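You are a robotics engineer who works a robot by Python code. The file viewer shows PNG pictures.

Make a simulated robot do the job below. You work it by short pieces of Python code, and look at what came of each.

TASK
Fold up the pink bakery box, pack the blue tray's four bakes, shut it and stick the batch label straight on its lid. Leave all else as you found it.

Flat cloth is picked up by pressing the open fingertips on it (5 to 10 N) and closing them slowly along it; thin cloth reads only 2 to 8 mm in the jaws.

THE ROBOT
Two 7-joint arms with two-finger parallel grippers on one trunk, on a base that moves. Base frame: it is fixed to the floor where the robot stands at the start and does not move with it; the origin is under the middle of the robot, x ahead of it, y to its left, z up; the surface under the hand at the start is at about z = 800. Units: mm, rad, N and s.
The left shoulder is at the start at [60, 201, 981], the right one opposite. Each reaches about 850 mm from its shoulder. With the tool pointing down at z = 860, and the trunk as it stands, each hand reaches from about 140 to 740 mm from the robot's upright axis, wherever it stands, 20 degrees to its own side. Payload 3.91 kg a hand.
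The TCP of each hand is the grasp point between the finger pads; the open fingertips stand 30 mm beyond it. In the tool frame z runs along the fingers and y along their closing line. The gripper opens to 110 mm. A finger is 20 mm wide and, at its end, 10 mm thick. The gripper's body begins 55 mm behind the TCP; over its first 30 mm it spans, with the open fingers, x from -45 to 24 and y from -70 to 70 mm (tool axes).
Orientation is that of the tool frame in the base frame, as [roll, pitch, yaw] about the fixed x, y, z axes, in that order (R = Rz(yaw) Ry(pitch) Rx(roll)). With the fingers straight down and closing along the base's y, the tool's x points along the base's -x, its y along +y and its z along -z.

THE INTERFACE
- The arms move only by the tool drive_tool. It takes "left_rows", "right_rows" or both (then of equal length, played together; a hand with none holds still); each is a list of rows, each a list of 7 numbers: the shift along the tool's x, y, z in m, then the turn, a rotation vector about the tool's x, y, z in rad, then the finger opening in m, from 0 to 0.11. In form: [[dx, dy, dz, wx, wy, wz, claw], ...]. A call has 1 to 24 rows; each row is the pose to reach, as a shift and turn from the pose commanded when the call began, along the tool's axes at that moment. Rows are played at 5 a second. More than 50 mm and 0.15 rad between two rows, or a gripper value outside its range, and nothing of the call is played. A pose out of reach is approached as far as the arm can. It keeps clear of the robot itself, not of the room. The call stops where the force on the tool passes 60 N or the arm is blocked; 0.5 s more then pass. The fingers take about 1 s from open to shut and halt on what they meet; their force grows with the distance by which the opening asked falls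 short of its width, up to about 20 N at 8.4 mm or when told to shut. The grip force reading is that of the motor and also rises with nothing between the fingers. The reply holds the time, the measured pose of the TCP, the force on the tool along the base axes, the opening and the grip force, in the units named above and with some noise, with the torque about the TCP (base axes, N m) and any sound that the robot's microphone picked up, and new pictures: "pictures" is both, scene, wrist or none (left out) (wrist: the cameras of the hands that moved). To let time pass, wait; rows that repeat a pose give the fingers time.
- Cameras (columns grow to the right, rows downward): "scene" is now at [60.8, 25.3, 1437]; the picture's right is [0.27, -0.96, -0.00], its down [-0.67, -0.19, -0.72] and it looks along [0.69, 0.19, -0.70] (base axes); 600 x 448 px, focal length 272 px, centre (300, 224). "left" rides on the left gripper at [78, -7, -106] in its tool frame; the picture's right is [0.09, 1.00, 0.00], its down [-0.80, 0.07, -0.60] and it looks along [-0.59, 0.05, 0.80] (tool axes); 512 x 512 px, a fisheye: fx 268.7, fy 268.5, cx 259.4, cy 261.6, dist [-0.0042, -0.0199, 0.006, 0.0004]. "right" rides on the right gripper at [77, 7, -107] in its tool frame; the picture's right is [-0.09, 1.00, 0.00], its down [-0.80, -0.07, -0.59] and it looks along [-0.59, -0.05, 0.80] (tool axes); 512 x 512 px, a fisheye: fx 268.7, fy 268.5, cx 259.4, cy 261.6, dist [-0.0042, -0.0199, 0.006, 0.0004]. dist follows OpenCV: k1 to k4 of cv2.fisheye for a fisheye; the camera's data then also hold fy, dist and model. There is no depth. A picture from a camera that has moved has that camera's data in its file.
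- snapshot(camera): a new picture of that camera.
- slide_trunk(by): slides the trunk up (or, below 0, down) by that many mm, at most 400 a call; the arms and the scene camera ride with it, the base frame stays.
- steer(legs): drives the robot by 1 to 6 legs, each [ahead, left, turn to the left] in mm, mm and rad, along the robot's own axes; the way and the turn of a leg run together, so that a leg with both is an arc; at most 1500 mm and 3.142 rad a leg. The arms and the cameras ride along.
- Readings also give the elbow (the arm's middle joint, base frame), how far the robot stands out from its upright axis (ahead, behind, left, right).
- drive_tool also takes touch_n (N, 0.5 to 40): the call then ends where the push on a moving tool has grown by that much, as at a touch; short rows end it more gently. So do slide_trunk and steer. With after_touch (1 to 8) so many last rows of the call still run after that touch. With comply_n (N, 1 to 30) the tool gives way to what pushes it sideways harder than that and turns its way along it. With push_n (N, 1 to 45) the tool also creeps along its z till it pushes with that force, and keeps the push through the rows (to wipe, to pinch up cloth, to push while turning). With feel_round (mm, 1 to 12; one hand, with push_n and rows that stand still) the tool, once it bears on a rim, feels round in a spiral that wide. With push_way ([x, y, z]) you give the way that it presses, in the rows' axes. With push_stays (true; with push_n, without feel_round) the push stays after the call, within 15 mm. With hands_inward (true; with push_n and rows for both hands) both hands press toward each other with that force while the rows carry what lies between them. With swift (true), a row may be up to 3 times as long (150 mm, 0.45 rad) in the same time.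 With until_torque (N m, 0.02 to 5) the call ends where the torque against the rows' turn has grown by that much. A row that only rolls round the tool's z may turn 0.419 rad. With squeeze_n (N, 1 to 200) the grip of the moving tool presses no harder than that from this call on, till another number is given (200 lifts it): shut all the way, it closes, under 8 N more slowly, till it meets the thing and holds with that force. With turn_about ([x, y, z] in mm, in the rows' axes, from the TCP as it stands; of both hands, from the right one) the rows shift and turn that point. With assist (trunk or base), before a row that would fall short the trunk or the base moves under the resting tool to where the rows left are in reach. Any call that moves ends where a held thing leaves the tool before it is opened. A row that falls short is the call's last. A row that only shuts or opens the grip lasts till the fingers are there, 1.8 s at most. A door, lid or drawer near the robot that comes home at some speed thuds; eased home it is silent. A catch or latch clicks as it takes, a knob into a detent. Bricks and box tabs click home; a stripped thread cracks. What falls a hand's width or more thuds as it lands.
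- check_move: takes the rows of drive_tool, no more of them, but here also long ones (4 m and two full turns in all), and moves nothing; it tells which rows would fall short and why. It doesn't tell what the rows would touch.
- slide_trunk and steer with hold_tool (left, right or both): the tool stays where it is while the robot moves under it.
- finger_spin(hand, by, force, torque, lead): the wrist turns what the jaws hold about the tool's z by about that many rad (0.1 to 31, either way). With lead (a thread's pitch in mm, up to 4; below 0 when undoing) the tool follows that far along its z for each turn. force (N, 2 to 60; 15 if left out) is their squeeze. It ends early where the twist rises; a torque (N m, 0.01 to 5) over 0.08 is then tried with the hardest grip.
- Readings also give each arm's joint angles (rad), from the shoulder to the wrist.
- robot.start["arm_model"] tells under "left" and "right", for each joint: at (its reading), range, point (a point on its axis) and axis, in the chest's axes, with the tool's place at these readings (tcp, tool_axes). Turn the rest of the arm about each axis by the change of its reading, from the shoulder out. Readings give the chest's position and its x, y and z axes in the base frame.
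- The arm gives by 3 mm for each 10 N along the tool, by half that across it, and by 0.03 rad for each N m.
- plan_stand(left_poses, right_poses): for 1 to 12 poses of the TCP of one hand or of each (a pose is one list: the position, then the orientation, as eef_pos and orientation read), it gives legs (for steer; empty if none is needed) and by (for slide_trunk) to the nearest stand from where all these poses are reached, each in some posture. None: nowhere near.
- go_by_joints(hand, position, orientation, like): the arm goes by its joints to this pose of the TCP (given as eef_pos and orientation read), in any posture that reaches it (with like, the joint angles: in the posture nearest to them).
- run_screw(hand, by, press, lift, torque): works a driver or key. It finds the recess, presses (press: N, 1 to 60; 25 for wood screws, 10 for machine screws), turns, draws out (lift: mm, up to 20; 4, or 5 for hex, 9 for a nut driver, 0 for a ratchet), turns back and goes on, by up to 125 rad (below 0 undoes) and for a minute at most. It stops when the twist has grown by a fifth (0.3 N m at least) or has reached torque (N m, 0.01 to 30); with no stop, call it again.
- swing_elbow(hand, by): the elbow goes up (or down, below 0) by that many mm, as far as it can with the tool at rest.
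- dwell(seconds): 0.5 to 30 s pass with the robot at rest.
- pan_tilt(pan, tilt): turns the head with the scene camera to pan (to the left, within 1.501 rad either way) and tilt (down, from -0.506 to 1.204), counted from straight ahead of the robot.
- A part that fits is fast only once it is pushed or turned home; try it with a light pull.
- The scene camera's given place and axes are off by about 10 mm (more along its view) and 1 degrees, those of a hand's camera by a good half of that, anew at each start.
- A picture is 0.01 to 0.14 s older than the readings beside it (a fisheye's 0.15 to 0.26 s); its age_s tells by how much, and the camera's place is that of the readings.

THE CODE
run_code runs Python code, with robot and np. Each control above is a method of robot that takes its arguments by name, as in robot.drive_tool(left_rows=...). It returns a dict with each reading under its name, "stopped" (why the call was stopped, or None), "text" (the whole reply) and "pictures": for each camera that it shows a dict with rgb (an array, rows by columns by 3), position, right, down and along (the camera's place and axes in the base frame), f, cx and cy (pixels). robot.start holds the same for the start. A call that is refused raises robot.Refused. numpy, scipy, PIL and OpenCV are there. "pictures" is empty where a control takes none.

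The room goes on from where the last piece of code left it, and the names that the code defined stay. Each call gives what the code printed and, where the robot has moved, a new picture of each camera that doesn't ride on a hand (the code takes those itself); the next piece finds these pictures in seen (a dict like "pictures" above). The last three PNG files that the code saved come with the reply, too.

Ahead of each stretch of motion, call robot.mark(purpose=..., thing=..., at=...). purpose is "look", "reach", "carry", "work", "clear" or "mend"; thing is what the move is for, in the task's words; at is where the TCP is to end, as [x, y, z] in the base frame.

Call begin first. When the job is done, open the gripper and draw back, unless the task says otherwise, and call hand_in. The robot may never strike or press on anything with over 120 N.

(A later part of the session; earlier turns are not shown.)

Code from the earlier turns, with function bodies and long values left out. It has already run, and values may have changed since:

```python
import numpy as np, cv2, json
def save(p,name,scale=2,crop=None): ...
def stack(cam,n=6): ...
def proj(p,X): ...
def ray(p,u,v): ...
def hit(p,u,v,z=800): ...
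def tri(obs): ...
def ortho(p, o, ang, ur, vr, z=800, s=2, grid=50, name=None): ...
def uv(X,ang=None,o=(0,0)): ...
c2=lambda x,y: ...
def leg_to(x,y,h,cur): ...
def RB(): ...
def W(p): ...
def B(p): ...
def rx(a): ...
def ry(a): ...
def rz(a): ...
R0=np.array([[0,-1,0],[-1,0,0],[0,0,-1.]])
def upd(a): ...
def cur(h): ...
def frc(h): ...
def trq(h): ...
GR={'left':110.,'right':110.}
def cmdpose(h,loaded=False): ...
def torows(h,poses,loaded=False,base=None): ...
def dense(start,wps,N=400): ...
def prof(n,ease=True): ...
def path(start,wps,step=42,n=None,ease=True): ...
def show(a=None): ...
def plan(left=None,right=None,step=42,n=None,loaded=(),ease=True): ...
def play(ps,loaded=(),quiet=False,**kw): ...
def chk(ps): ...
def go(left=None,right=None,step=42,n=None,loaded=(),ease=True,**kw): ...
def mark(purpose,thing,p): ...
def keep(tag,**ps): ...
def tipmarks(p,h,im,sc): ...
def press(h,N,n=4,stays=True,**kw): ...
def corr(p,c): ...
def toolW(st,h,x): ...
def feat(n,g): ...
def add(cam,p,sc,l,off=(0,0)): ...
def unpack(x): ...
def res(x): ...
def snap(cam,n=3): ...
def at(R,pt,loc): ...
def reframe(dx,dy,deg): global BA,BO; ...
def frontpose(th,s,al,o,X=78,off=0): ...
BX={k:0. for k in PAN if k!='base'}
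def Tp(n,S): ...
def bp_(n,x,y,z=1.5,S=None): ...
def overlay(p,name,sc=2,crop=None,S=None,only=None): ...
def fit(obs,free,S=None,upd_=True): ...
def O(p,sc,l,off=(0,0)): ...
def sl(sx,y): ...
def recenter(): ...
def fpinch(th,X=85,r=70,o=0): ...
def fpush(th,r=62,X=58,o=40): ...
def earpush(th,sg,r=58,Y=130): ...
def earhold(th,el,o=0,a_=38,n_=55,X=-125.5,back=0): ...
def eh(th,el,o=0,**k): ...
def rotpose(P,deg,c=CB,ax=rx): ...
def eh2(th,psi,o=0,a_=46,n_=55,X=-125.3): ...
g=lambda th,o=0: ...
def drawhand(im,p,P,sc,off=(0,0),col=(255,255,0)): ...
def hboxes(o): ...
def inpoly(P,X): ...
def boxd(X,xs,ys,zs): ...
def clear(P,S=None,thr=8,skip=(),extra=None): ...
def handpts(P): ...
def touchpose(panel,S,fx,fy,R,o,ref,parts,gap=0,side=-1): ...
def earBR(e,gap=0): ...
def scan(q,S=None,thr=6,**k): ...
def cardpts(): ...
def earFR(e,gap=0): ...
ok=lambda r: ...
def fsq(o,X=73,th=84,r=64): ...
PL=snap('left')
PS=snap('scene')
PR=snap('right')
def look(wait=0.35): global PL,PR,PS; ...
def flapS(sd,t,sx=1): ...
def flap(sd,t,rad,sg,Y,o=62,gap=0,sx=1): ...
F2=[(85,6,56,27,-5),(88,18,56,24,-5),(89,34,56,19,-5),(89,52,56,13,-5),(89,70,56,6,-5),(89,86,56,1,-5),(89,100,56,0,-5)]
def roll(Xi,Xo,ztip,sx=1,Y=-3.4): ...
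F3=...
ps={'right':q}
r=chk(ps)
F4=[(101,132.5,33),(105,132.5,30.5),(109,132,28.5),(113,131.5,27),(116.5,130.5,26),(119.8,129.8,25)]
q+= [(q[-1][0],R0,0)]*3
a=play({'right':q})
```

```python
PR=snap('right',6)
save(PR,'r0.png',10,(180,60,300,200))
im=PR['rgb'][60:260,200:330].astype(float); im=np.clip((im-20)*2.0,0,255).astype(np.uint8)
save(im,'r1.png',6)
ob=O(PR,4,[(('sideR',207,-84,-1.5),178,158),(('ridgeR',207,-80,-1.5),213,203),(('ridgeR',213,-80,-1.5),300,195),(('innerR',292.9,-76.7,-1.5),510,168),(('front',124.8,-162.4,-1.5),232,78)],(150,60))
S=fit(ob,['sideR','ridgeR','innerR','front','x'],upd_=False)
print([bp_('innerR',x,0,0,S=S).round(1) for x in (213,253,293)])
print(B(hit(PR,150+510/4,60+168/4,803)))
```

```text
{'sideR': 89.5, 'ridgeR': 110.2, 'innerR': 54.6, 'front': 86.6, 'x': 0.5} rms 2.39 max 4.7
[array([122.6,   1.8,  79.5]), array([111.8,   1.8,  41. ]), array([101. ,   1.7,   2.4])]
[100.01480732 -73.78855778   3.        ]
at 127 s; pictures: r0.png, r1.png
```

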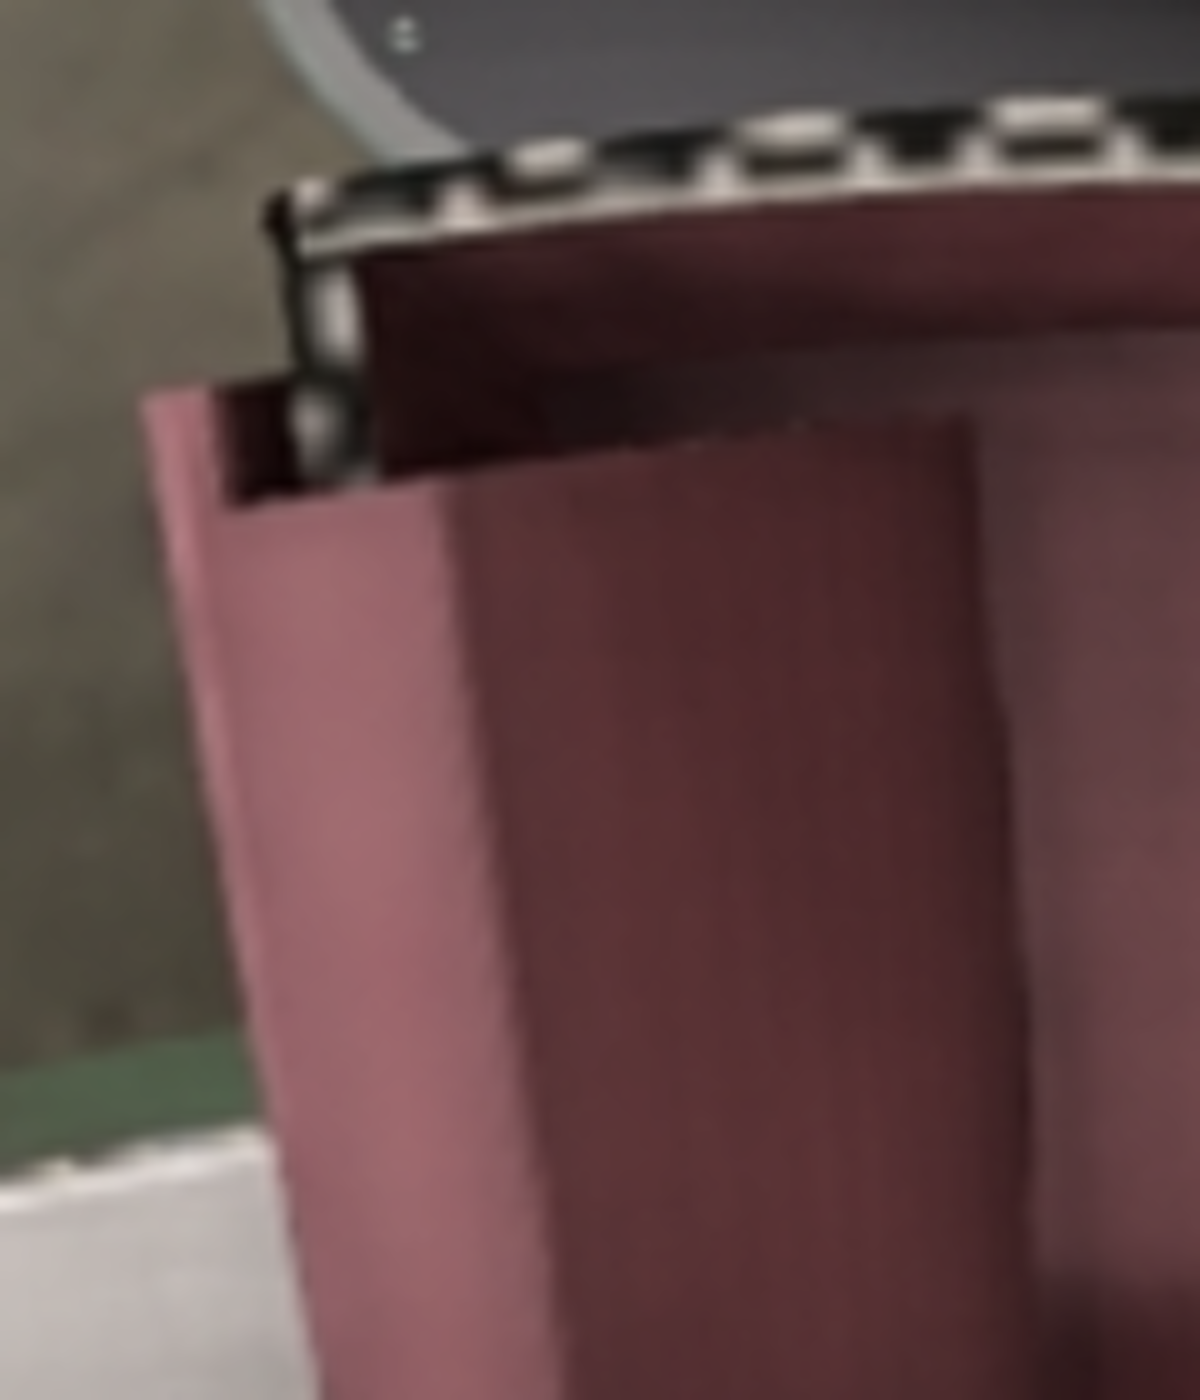

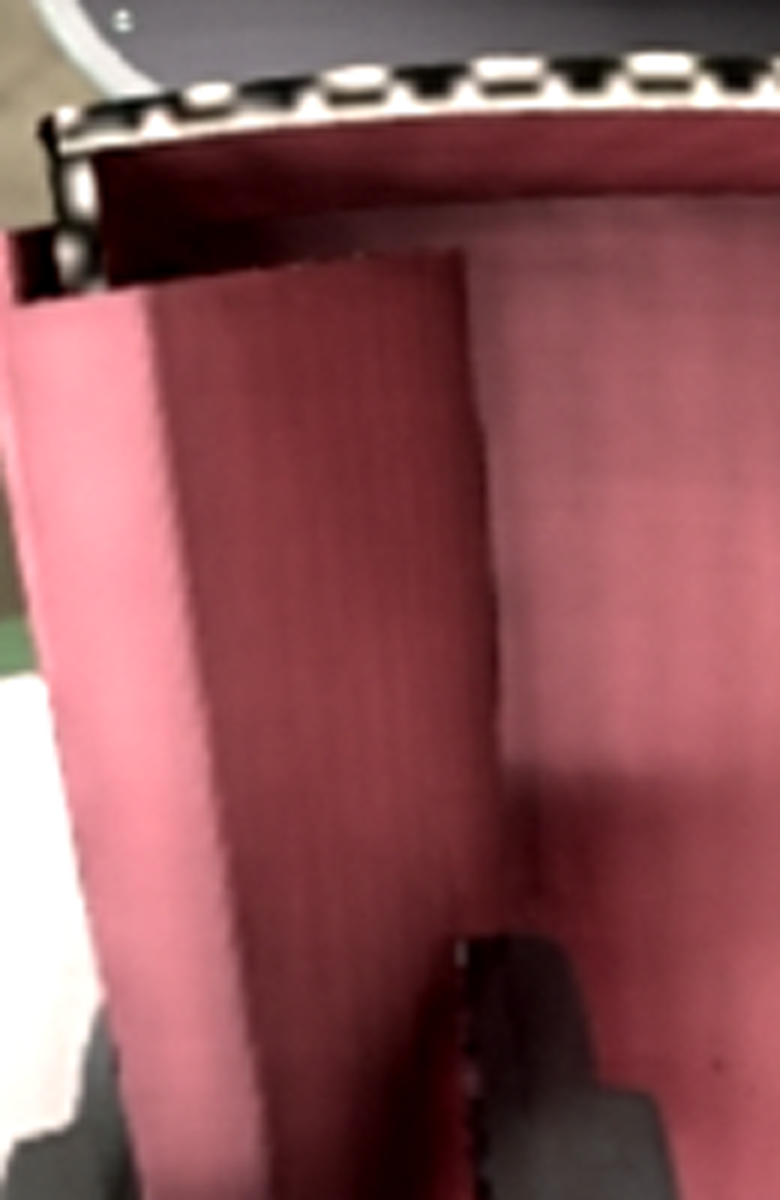

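```python
rows=[[0,0,-d/1000,0,0,0,0] for d in (2,4,5.5,7,7,7,7)]
mark('work','right inner wall of the box',(124.5,-4,62))
a=upd(robot.drive_tool(right_rows=rows)); show(a)
look()
save(PR,'r0.png',4,(150,60,330,330)); save(PS,'s0.png',4,(180,130,440,360))
```

```text
t 128.0 stopped: None ["right joints allow a turn about the tool's z of: [3.84, -3.665]"]
left p [-120.9   28.5   35. ] z [-0.012  0.292 -0.956] y [-0.999 -0.052 -0.003] o 2.7 g 19.6 F [-4.3 -4.  26.8] T [ 0.21 -0.08  0.21] elb [-258. -137.  487.]
right p [120.5  -2.4  62.2] z [-0.018  0.    -1.   ] y [-1.     0.     0.018] o 20.8 g 16.4 F [ 1.  -1.5 -0.9] T [0.03 0.32 0.07] elb [  96. -210.  498.]
at 128 s; pictures: scene, r0.png, s0.png
```

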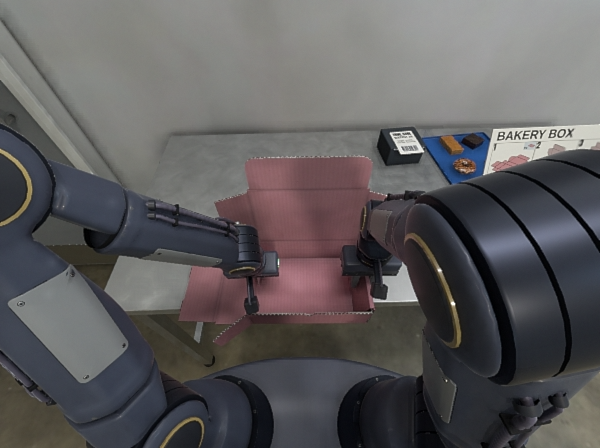

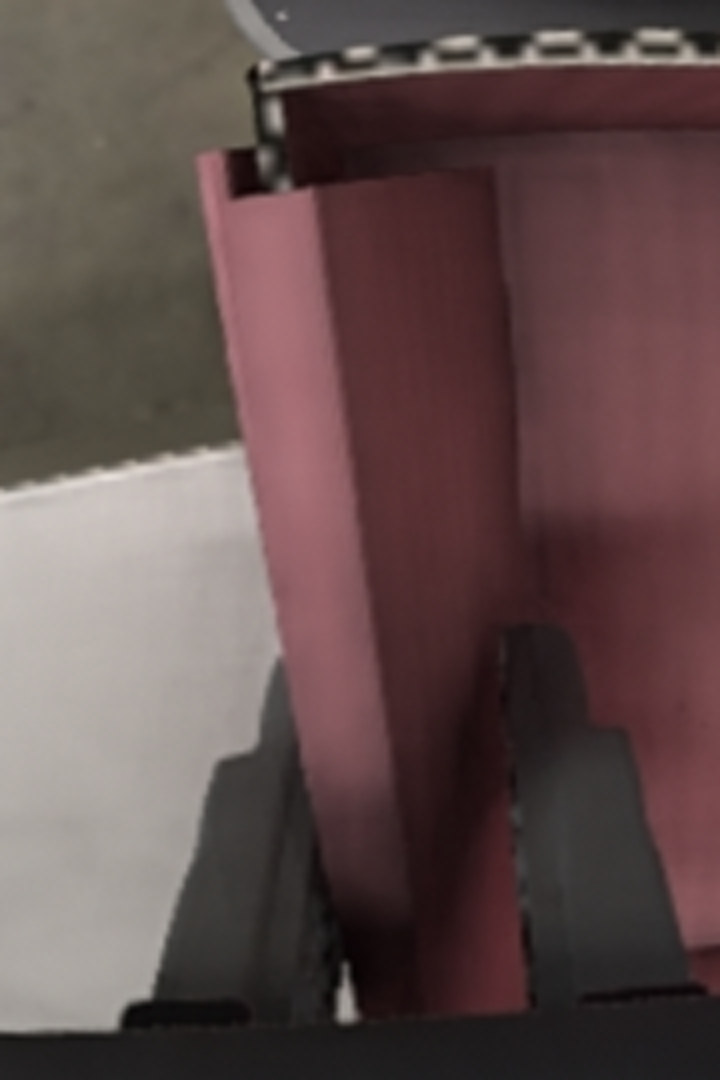

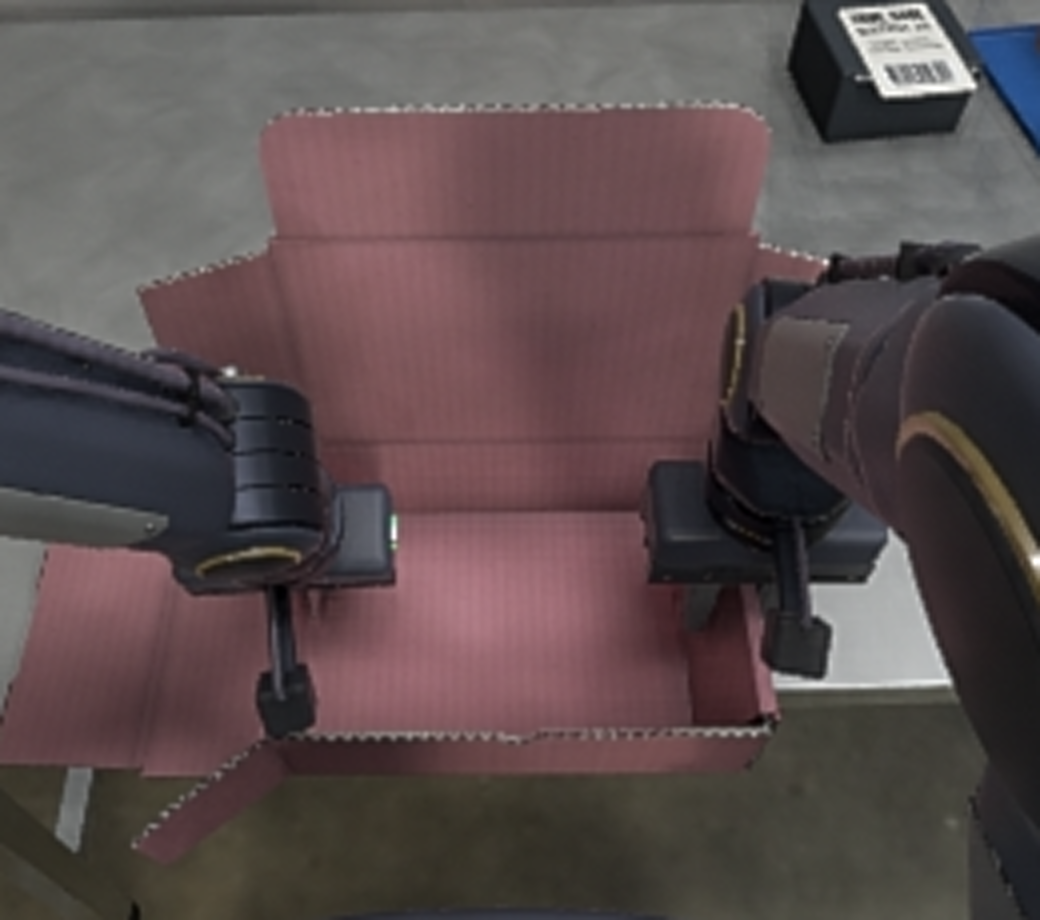

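```python
rows=[[0,-d/1000,0,0,0,0,0] for d in (1,2,3,4,4,4,4)]
mark('work','right inner wall of the box',(124.5,-4,62))
a=upd(robot.drive_tool(right_rows=rows,squeeze_n=200)); show(a)
look()
save(PR,'r0.png',4,(150,60,330,330)); save(PS,'s0.png',4,(180,130,440,360))
```

```text
t 129.9 stopped: None ["right joints allow a turn about the tool's z of: [3.84, -3.665]"]
left p [-120.    27.6   34.7] z [-0.014  0.292 -0.956] y [-0.999 -0.052 -0.002] o 2.7 g 19.7 F [-3.3 -4.1 26.2] T [0.06 0.02 0.22] elb [-258. -137.  487.]
right p [124.1  -2.5  63.4] z [-0.016 -0.001 -1.   ] y [-1.    -0.006  0.016] o 15.7 g 19.2 F [-2.5 -0.4  0.3] T [-0.01  0.44  0.  ] elb [  99. -210.  500.]
at 131 s; pictures: scene, r0.png, s0.png
```

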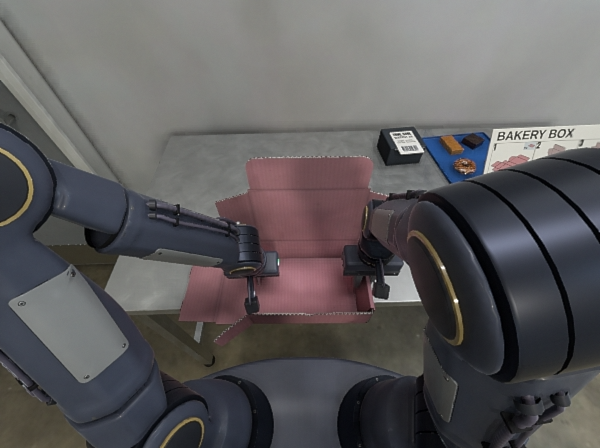

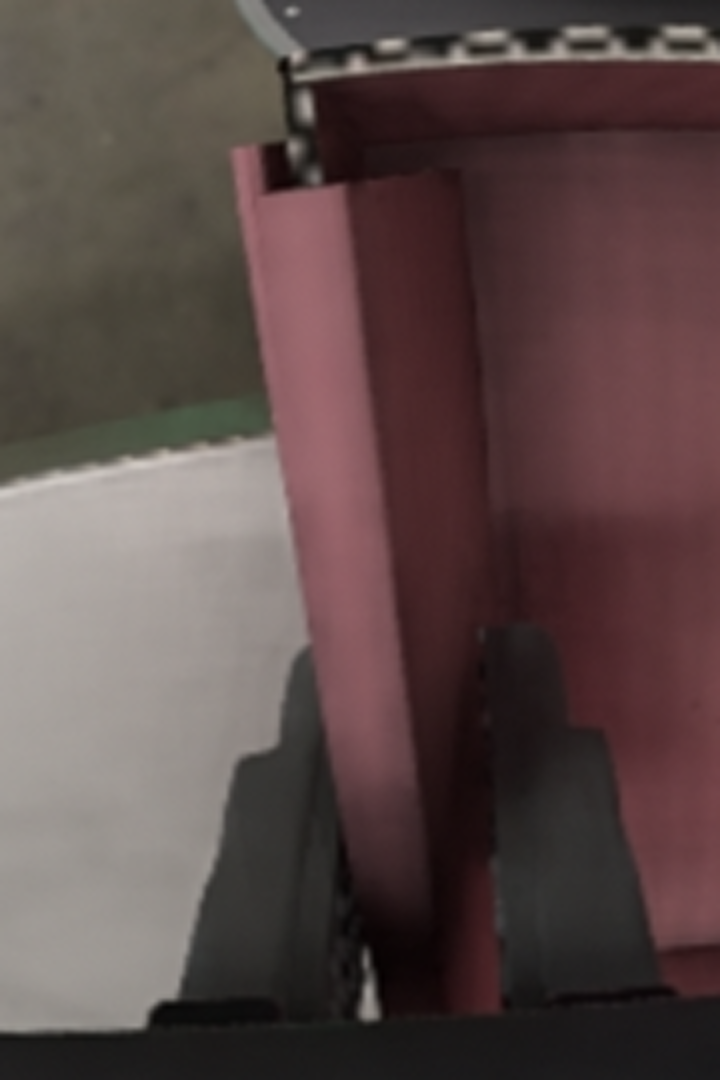

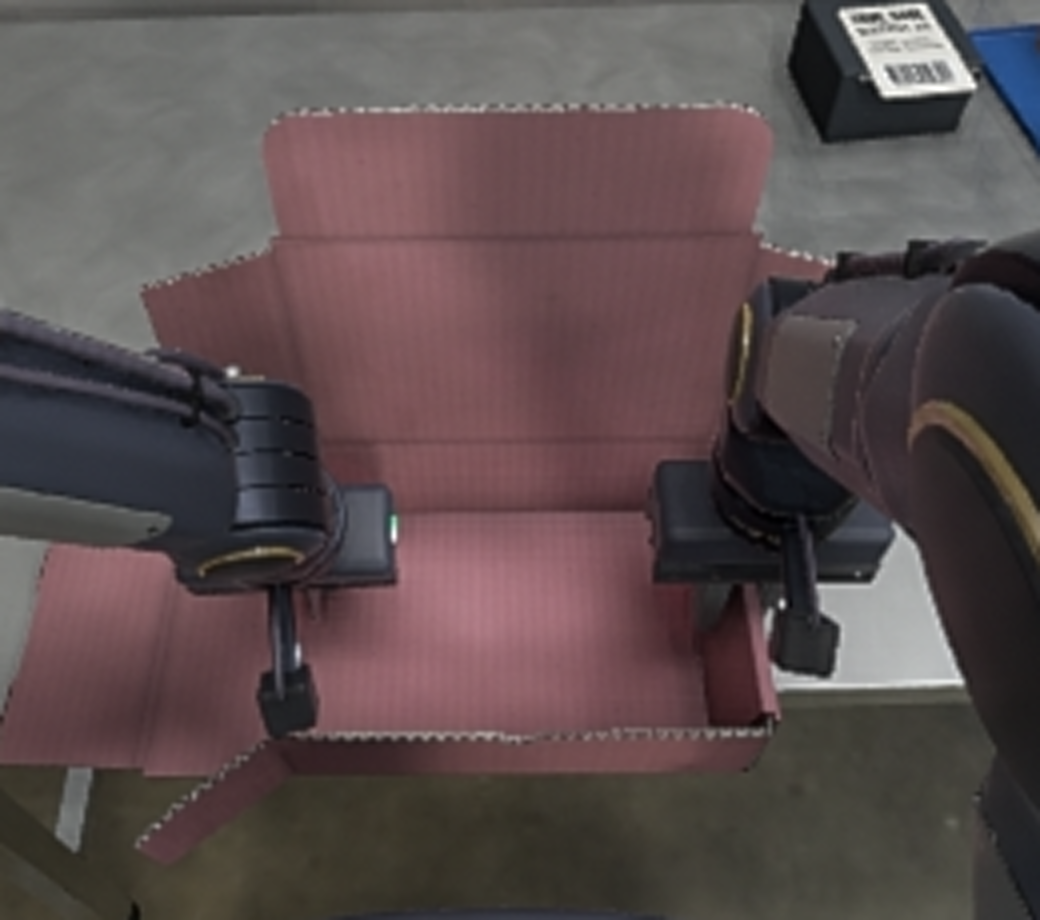

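```python
rows=[[0,-d/1000,-d/6000,0,0,0,0] for d in (1,2,3,3,3,3,3)]
mark('work','right inner wall of the box',(126.5,-3,64))
a=upd(robot.drive_tool(right_rows=rows)); show(a)
look()
save(PR,'r0.png',4,(150,60,330,330)); save(PS,'s0.png',4,(180,130,440,360))
```

```text
t 132.0 stopped: None ["right joints allow a turn about the tool's z of: [3.84, -3.665]"]
left p [-119.8   27.6   34.7] z [-0.012  0.292 -0.956] y [-0.999 -0.052 -0.003] o 2.7 g 19.9 F [-1.6 -2.4 28.1] T [ 0.23 -0.02  0.28] elb [-258. -137.  487.]
right p [125.   -2.   64.2] z [-0.012 -0.002 -1.   ] y [-1.    -0.003  0.012] o 13.1 g 14.0 F [-5.  -0.6 -1.7] T [-0.01  0.35 -0.01] elb [  98. -210.  501.]
at 132 s; pictures: scene, r0.png, s0.png
```

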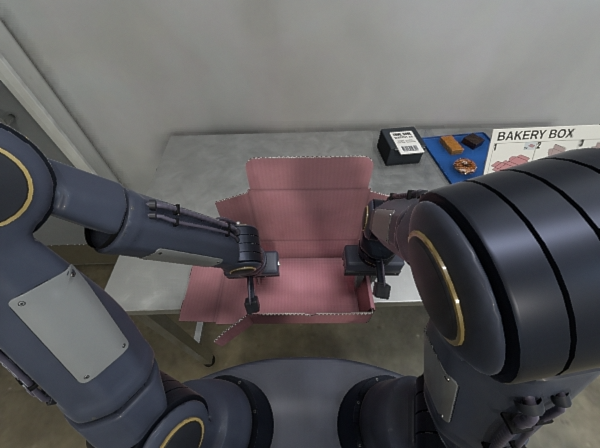

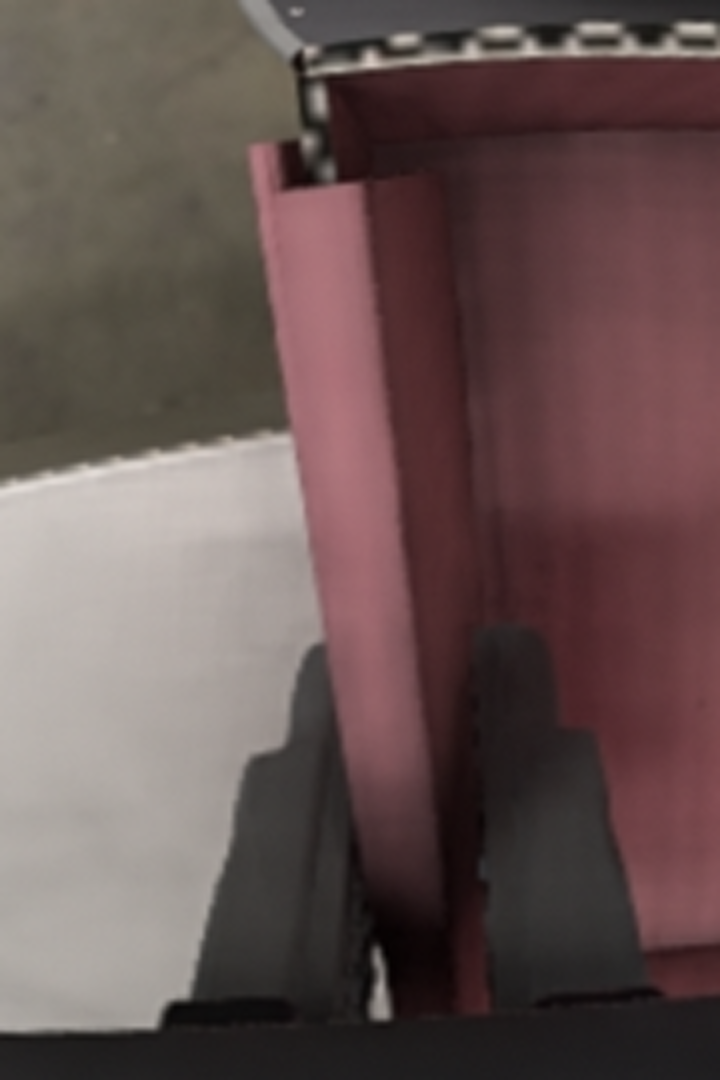

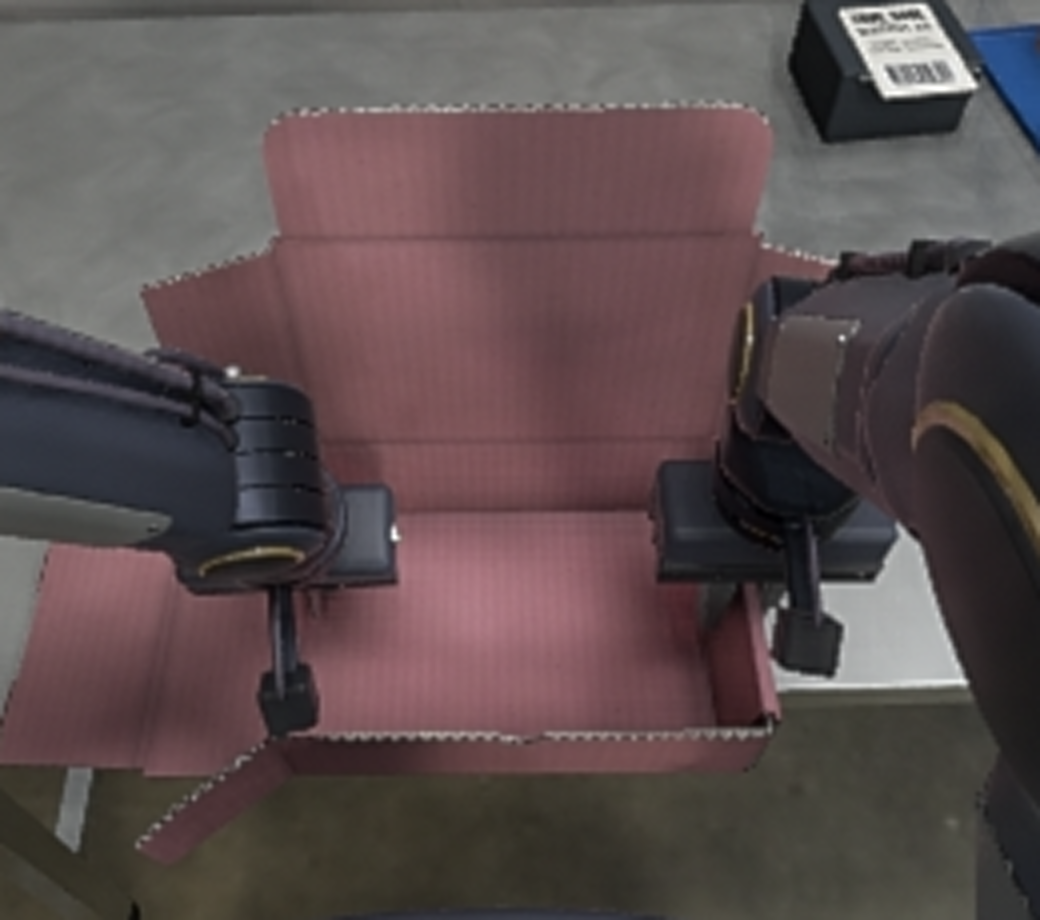

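```python
rows=[[0,-d/1000,0,0,0,0,0] for d in (.5,1,1,1,1,1)]
a=upd(robot.drive_tool(right_rows=rows,squeeze_n=200)); show(a)
look()
save(PR,'r0.png',4,(150,60,330,330)); save(PS,'s0.png',4,(180,130,440,360))
```

```text
t 133.5 stopped: None ["right joints allow a turn about the tool's z of: [4.014, -3.665]"]
left p [-119.7   29.2   34.2] z [-0.014  0.292 -0.956] y [-0.999 -0.052 -0.002] o 2.7 g 20.4 F [-0.2 -2.6 26. ] T [0.09 0.06 0.25] elb [-261. -134.  486.]
right p [126.2  -1.   63.1] z [ 0.003 -0.001 -1.   ] y [-1.    -0.005 -0.003] o 8.8 g 20.5 F [-4.8 -0.1 -3. ] T [-0.04 -0.16 -0.01] elb [  95. -208.  498.]
at 134 s; pictures: scene, r0.png, s0.png
```

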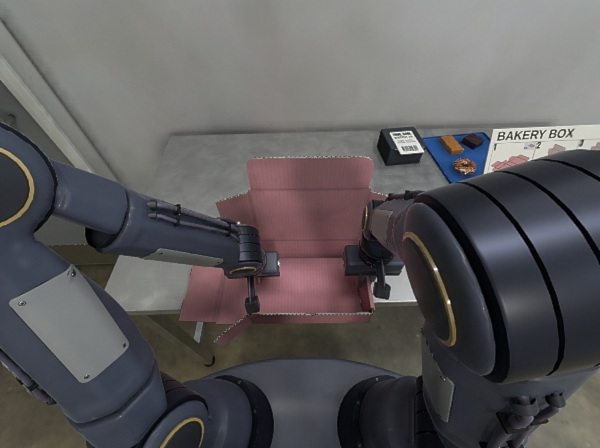

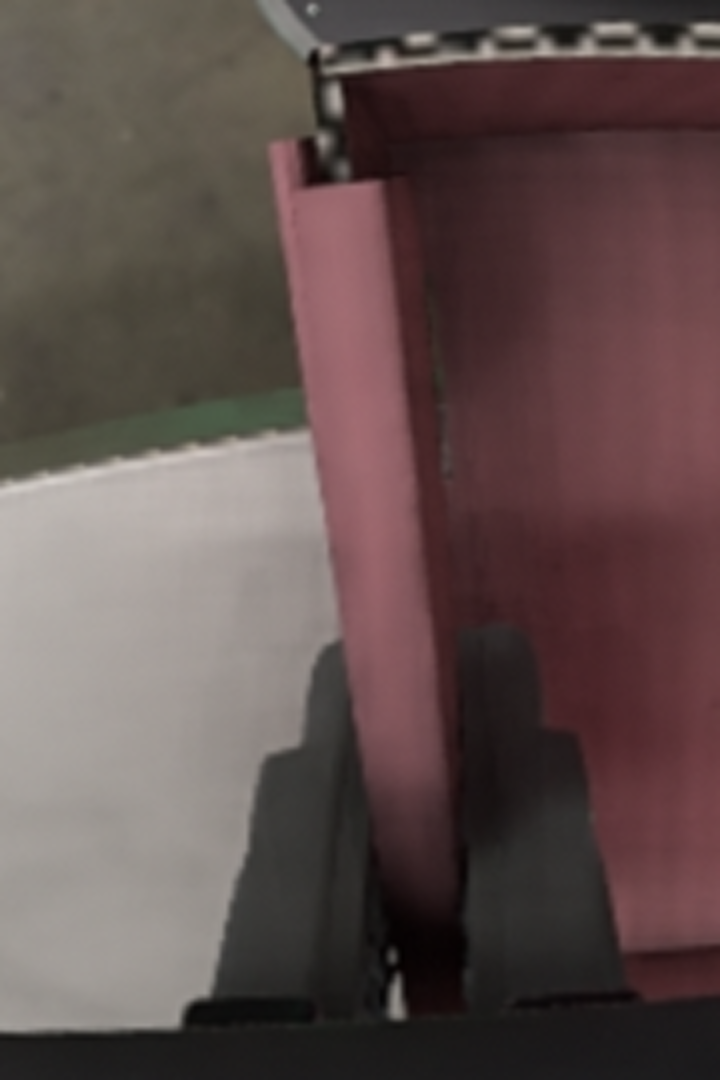

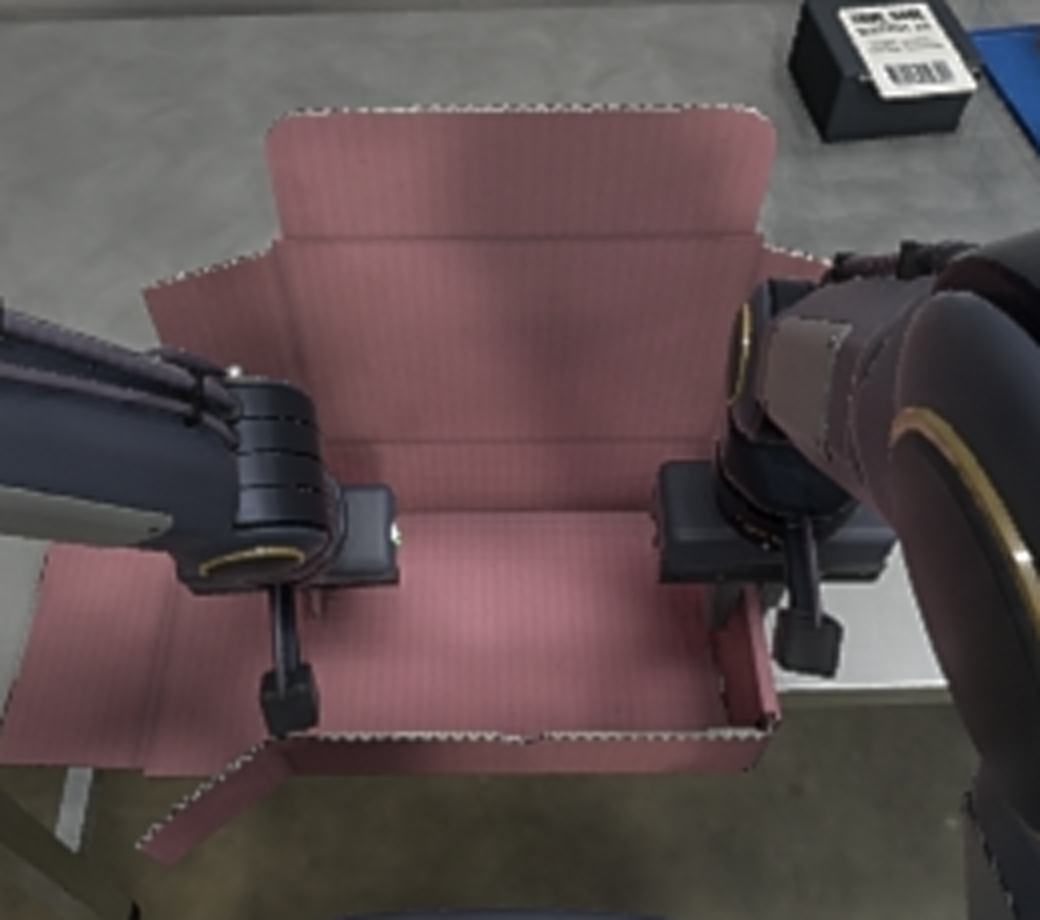

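```python
rows=[[0,0.0007,0,0,0,0,0]]*6
mark('work','right inner wall of the box',(125.5,-1,59))
a=upd(robot.drive_tool(right_rows=rows,squeeze_n=11,push_n=24)); show(a); print(a['text'][-400:])
look()
save(PR,'r0.png',4,(150,60,330,330)); save(PS,'s0.png',4,(180,130,440,360))
```

```text
t 135.2 stopped: None ["right joints allow a turn about the tool's z of: [3.84, -3.84]", 'heard: click, click']
left p [-119.7   29.2   34.2] z [-0.014  0.291 -0.957] y [-0.999 -0.052 -0.001] o 2.7 g 19.9 F [-0.3 -1.9 25.8] T [0.17 0.15 0.32] elb [-257. -136.  489.]
right p [127.1  -1.4  53.5] z [-0.005  0.004 -1.   ] y [-1.    -0.004  0.005] o 9.5 g 11.3 F [ 0.3 -0.4 13.4] T [-0.   -0.12  0.01] elb [  96. -200.  498.]
elbow: [261.4, 361.9, 1298.0]
right joints allow a turn about the tool's z of: [3.84, -3.84]
trunk travel left (down, up): [-425.0, 165.0]
robot x, y, heading: [180.6, 509.4, -0.406]
stands out: [386.0, 287.0, 323.0, 291.0]
chest position: [181.6, 510.0, 981.6]
chest axes: [[0.9201, -0.3917, 0.0004], [0.3917, 0.9201, -0.0002], [-0.0003, 0.0003, 1.0]]
head pan, tilt: [0.0, 0.92]
heard: click, click
at 135 s; pictures: scene, r0.png, s0.png
```

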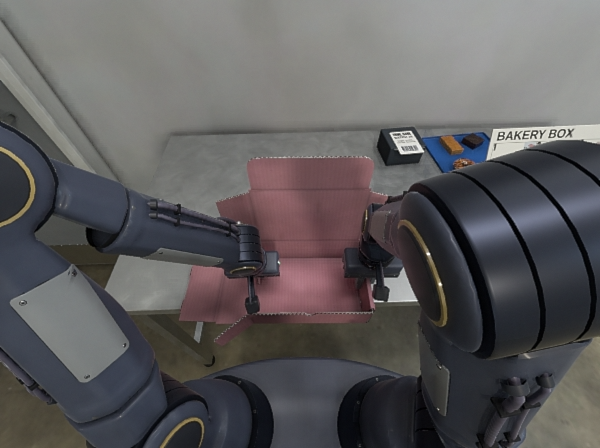

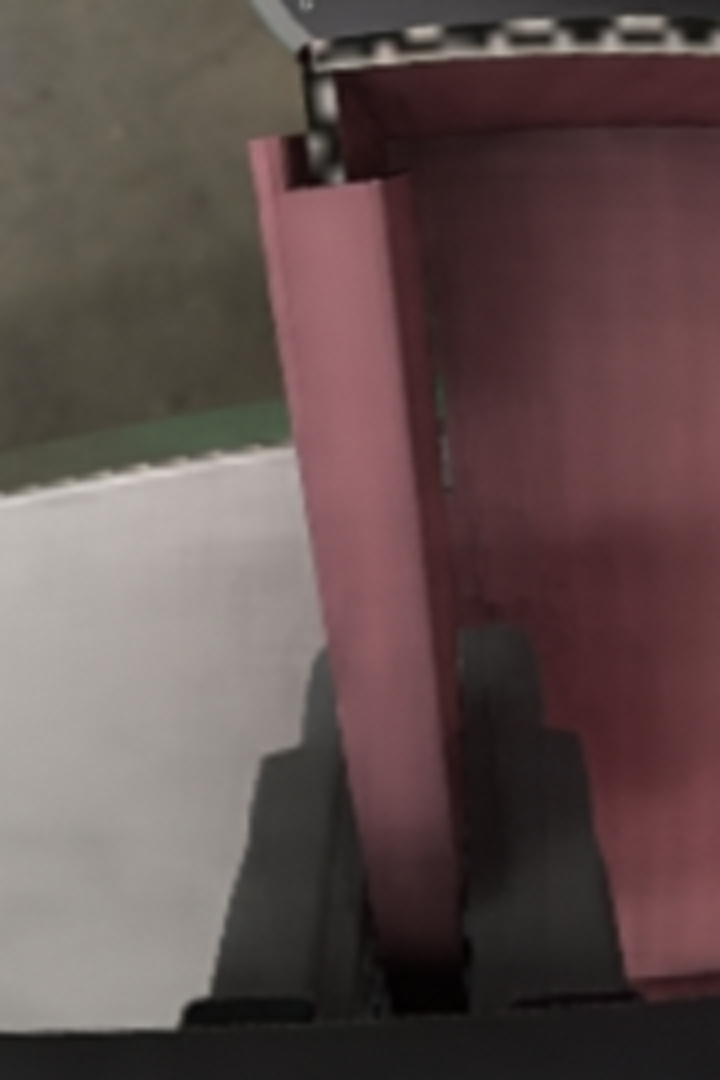

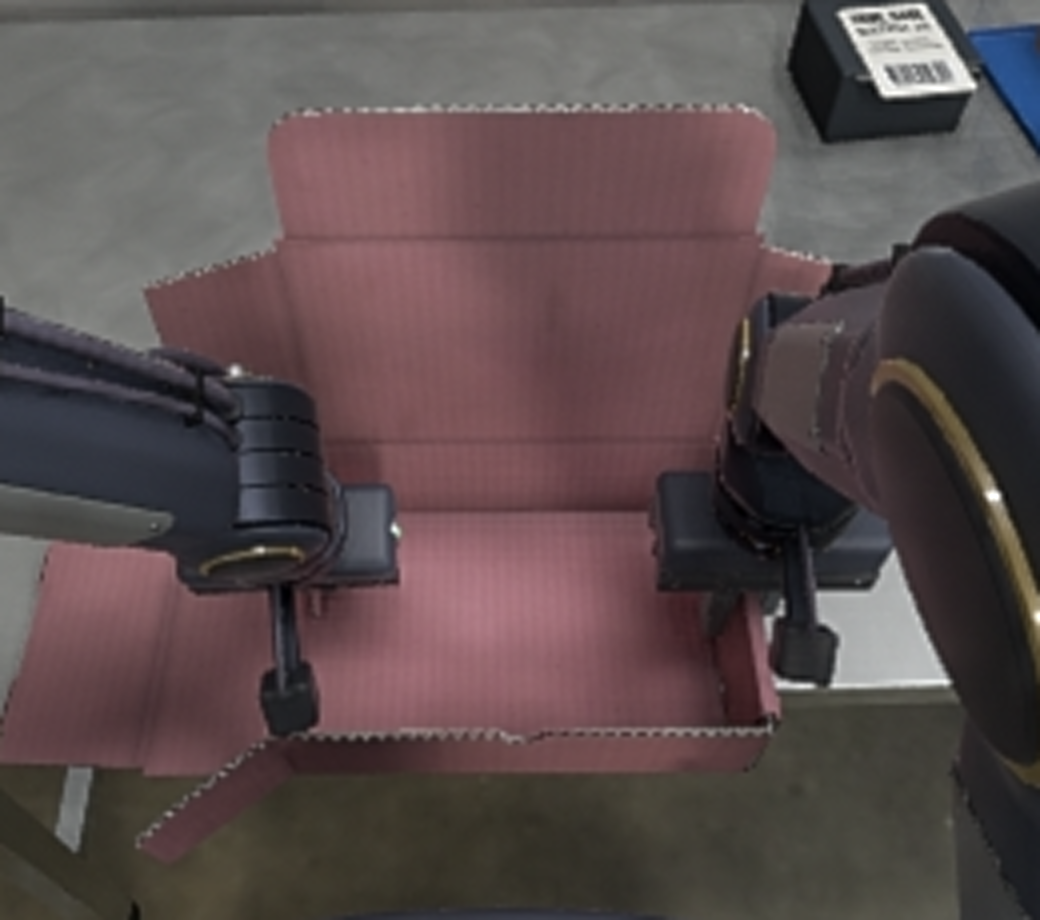

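```python
look()
BX.update(sideR=90,ridgeR=90,innerR=90,earFR=90,earBR=90,front=86.5,x=2,y=1.5)
overlay(PS,'s.png',5,(170,130,400,360)); overlay(PL,'l.png',2); save(PS,'s0.png',8,(170,250,320,360))
```

```text
at 135 s; pictures: s.png, l.png, s0.png
```

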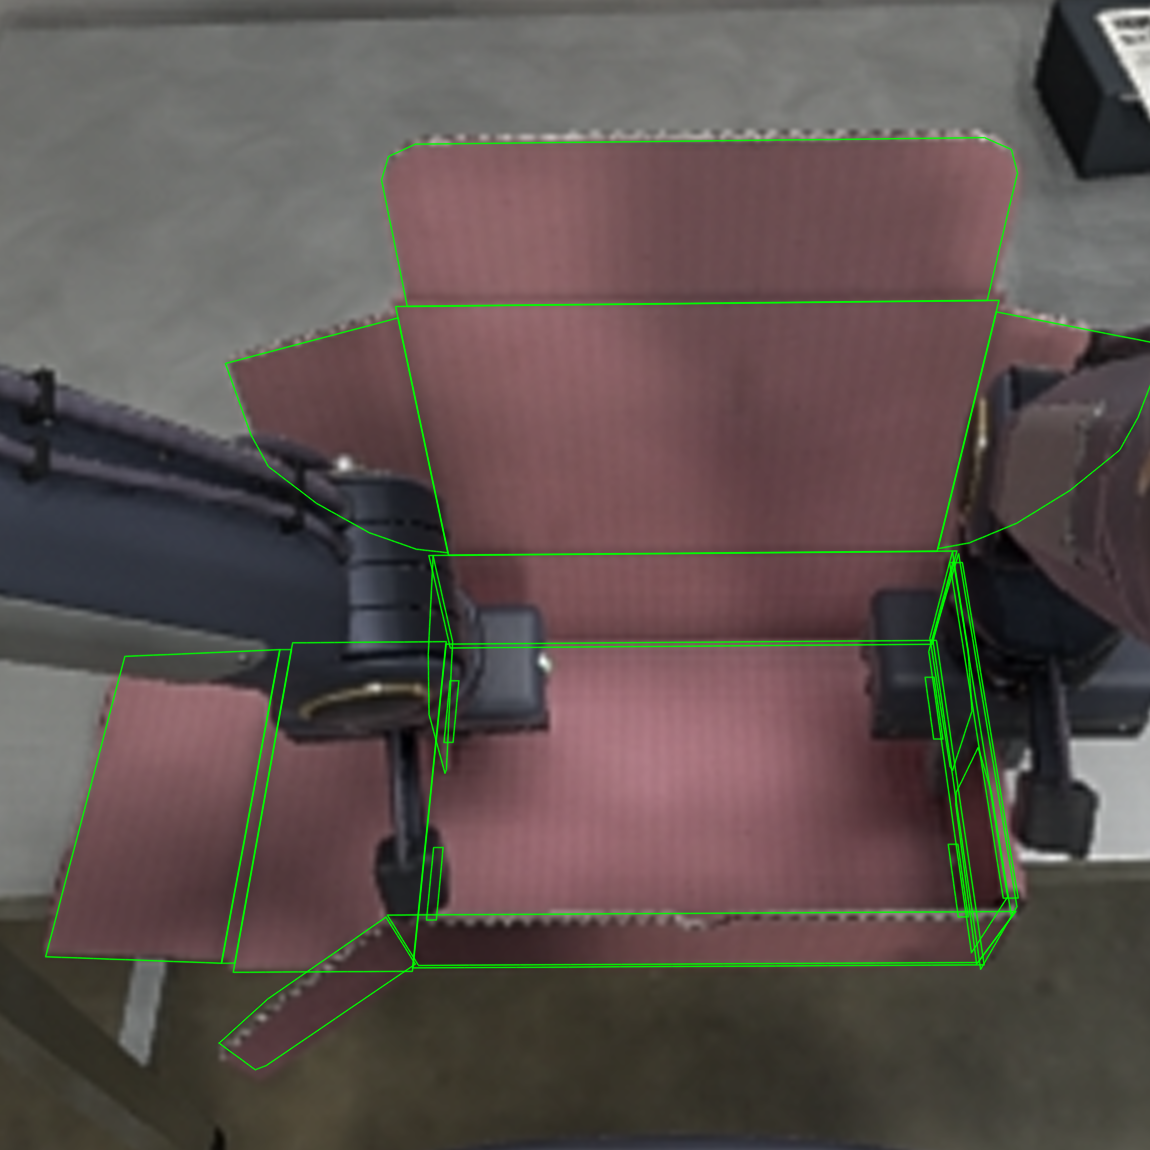

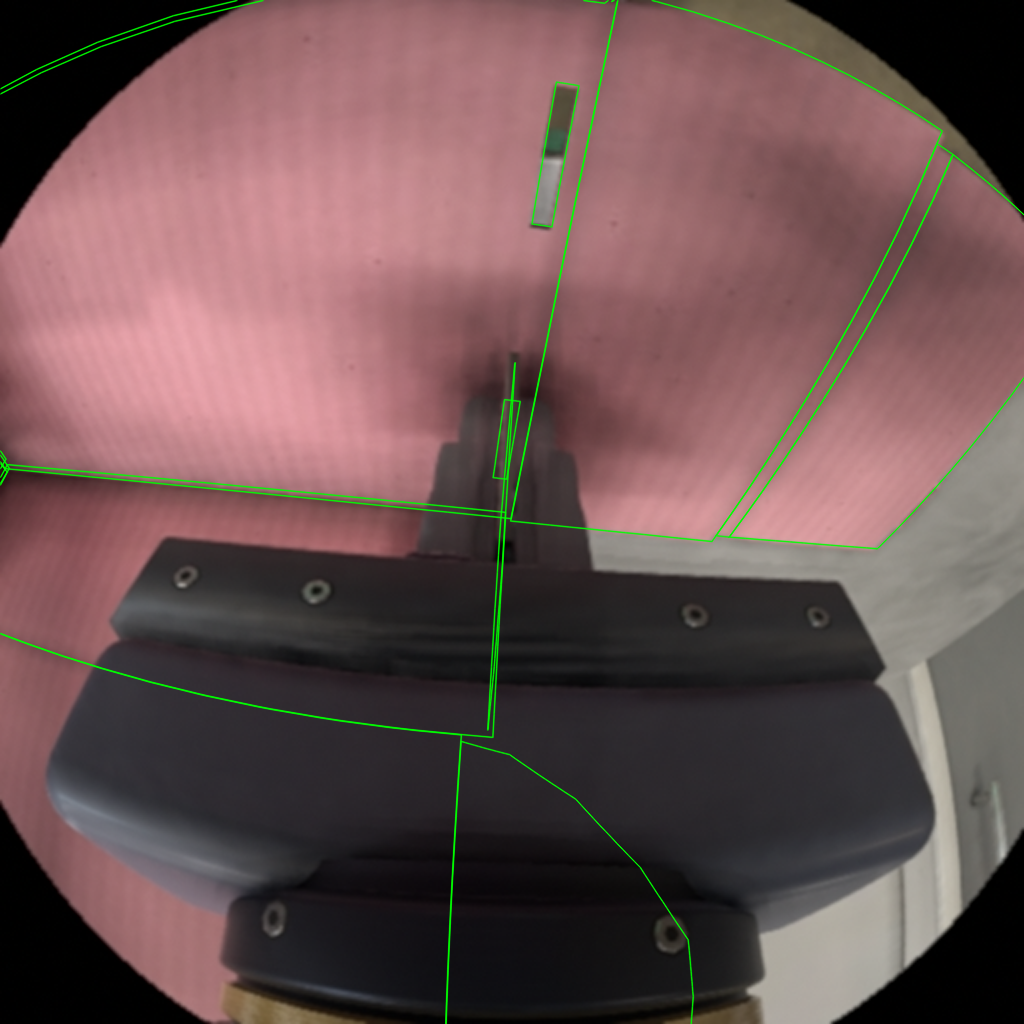

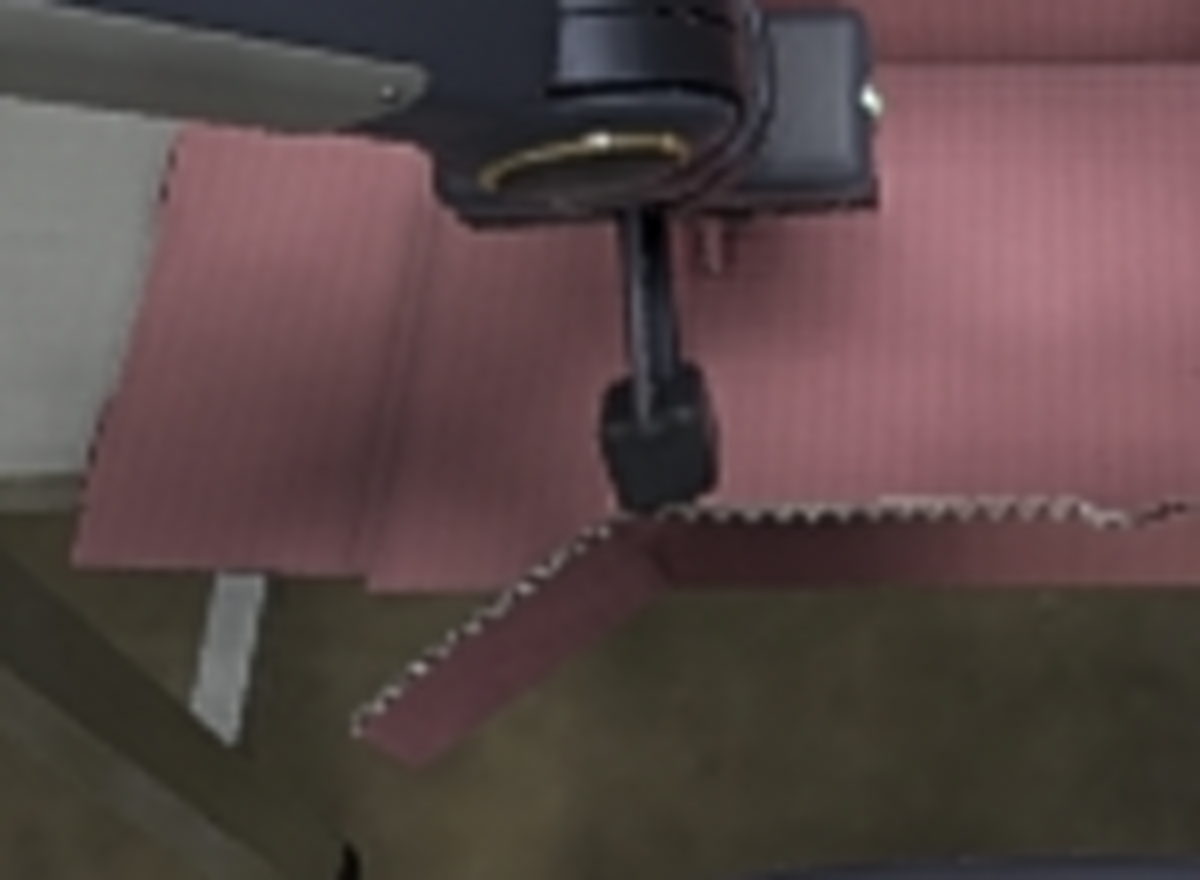

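```python
BX.update(front=85.5,earFL=-37,back=87.5)
recenter()
MX=np.diag([-1.,1,1]); MY=np.diag([1.,-1,1])
def mir(P): return (MX@P[0],MX@P[1]@MY,P[2])
es=[-37,-24,-9,7,23,39,55,71,87,103,119,134,147]
qe=[mir(earFR(e)) for e in es]
sq=lambda o,X=73: mir(fsq(o,X,th=85.5))
qs=[sq(38,76),sq(22),sq(11),sq(11)]
for e,P in zip(es,qe): print(e,P[0].round(1),P[2])
pl,Rl,_=cur('left'); print(pl)
P0=mir(earFR(-37,gap=6)); print(P0[0])
w=[(pl-Rl[:,2]*30,Rl,24),(pl-Rl[:,2]*80+[0,0,6],rx(8)@rz(-12)@R0,24),(np.array([-140,-70,128.]),rz(-55)@R0,8),(P0[0]+[0,-2,52],P0[1],0),P0]
q=path(cmdpose('left',True),w,step=44)
ex={'R':handpts(cur('right'))}
scan(q,extra=ex,thr=6); r=chk({'left':q}); r=chk({'left':q[::2]+qe+qs})
```

```text
-37 [-156.3 -136.6   79.5] 0.0
-24 [-166.6 -128.2   77.5] 0.0
-9 [-175.6 -116.2   75.5] 3.3
7 [-180.4 -107.7   72.3] 15.1
23 [-181.6 -104.1   67.7] 35.900000000000006
39 [-178.7  -97.4   63.3] 53.1
55 [-170.6  -90.    64.1] 67.5
71 [-157.4  -81.7   65. ] 74.93333333333334
87 [-140.3  -76.5   65.6] 79.2
103 [-124.8  -73.9   65.8] 78.26666666666667
119 [-109.4  -75.    65.6] 76.13333333333334
134 [-95.9 -75.4  65.1] 64.8
147 [-85.5 -78.7  64.4] 54.4
[-121.54913141   28.32985205   34.2       ]
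[-152.69597586 -141.41852624   79.14926769]
16 [-153. -141.   79.] ['earFL:fing+:5']
17 rows; every row is in reach
26 rows; every row is in reach
at 135 s; pictures: scene
```

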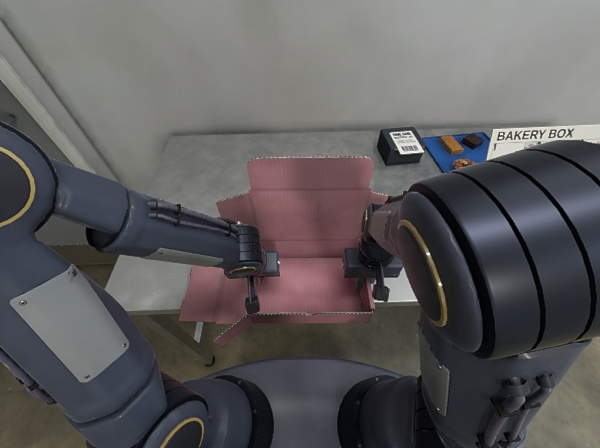

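```python
mark('work','right side wall of the box (hold)',cur('right')[0])
GR['right']=0
a=press('right',13,n=3,squeeze_n=200)
pl,Rl,_=cur('left')
q0=[(pl+Rl[:,2]*3,Rl,24),(pl,Rl,24)]
q=q0+path(q0[-1],w,step=44); q+=[q[-1]]
mark('reach','front left ear of the pink bakery box',q[-1][0])
a=play({'left':q},loaded=('left',))
look()
overlay(PS,'s.png',5,(170,130,400,360)); overlay(PL,'l.png',2); overlay(PR,'r.png',2)
```

```text
t 135.9 stopped: None ["right joints allow a turn about the tool's z of: [3.84, -3.84]"]
left p [-121.5   28.3   34.2] z [-0.013  0.291 -0.957] y [-0.999 -0.046 -0.001] o 2.7 g 19.8 F [-0.5 -2.2 25.1] T [0.45 0.08 0.29] elb [-264. -137.  490.]
right p [125.1  -3.6  53.4] z [-0.005  0.006 -1.   ] y [-1.     0.001  0.005] o 9.2 g 20.3 F [ 0.2 -0.1 13.5] T [ 0.05 -0.04  0.03] elb [  89. -201.  495.]
t 140.0 stopped: None ["left joints allow a turn about the tool's z of: [2.269, -0.873]"]
left p [-151.5 -144.    75.9] z [-0.008 -0.101 -0.995] y [-0.007  0.995 -0.101] o 0.1 g 15.7 F [-0.1  0.1 -0.9] T [ 0.03 -0.01  0.03] elb [-330. -262.  502.]
right p [125.2  -3.5  53.4] z [-0.005  0.006 -1.   ] y [-1.     0.001  0.005] o 9.2 g 20.4 F [ 1.8 -1.1 13.3] T [-0.2   0.03  0.01] elb [  94. -203.  498.]
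at 140 s; pictures: scene, s.png, l.png, r.png
```

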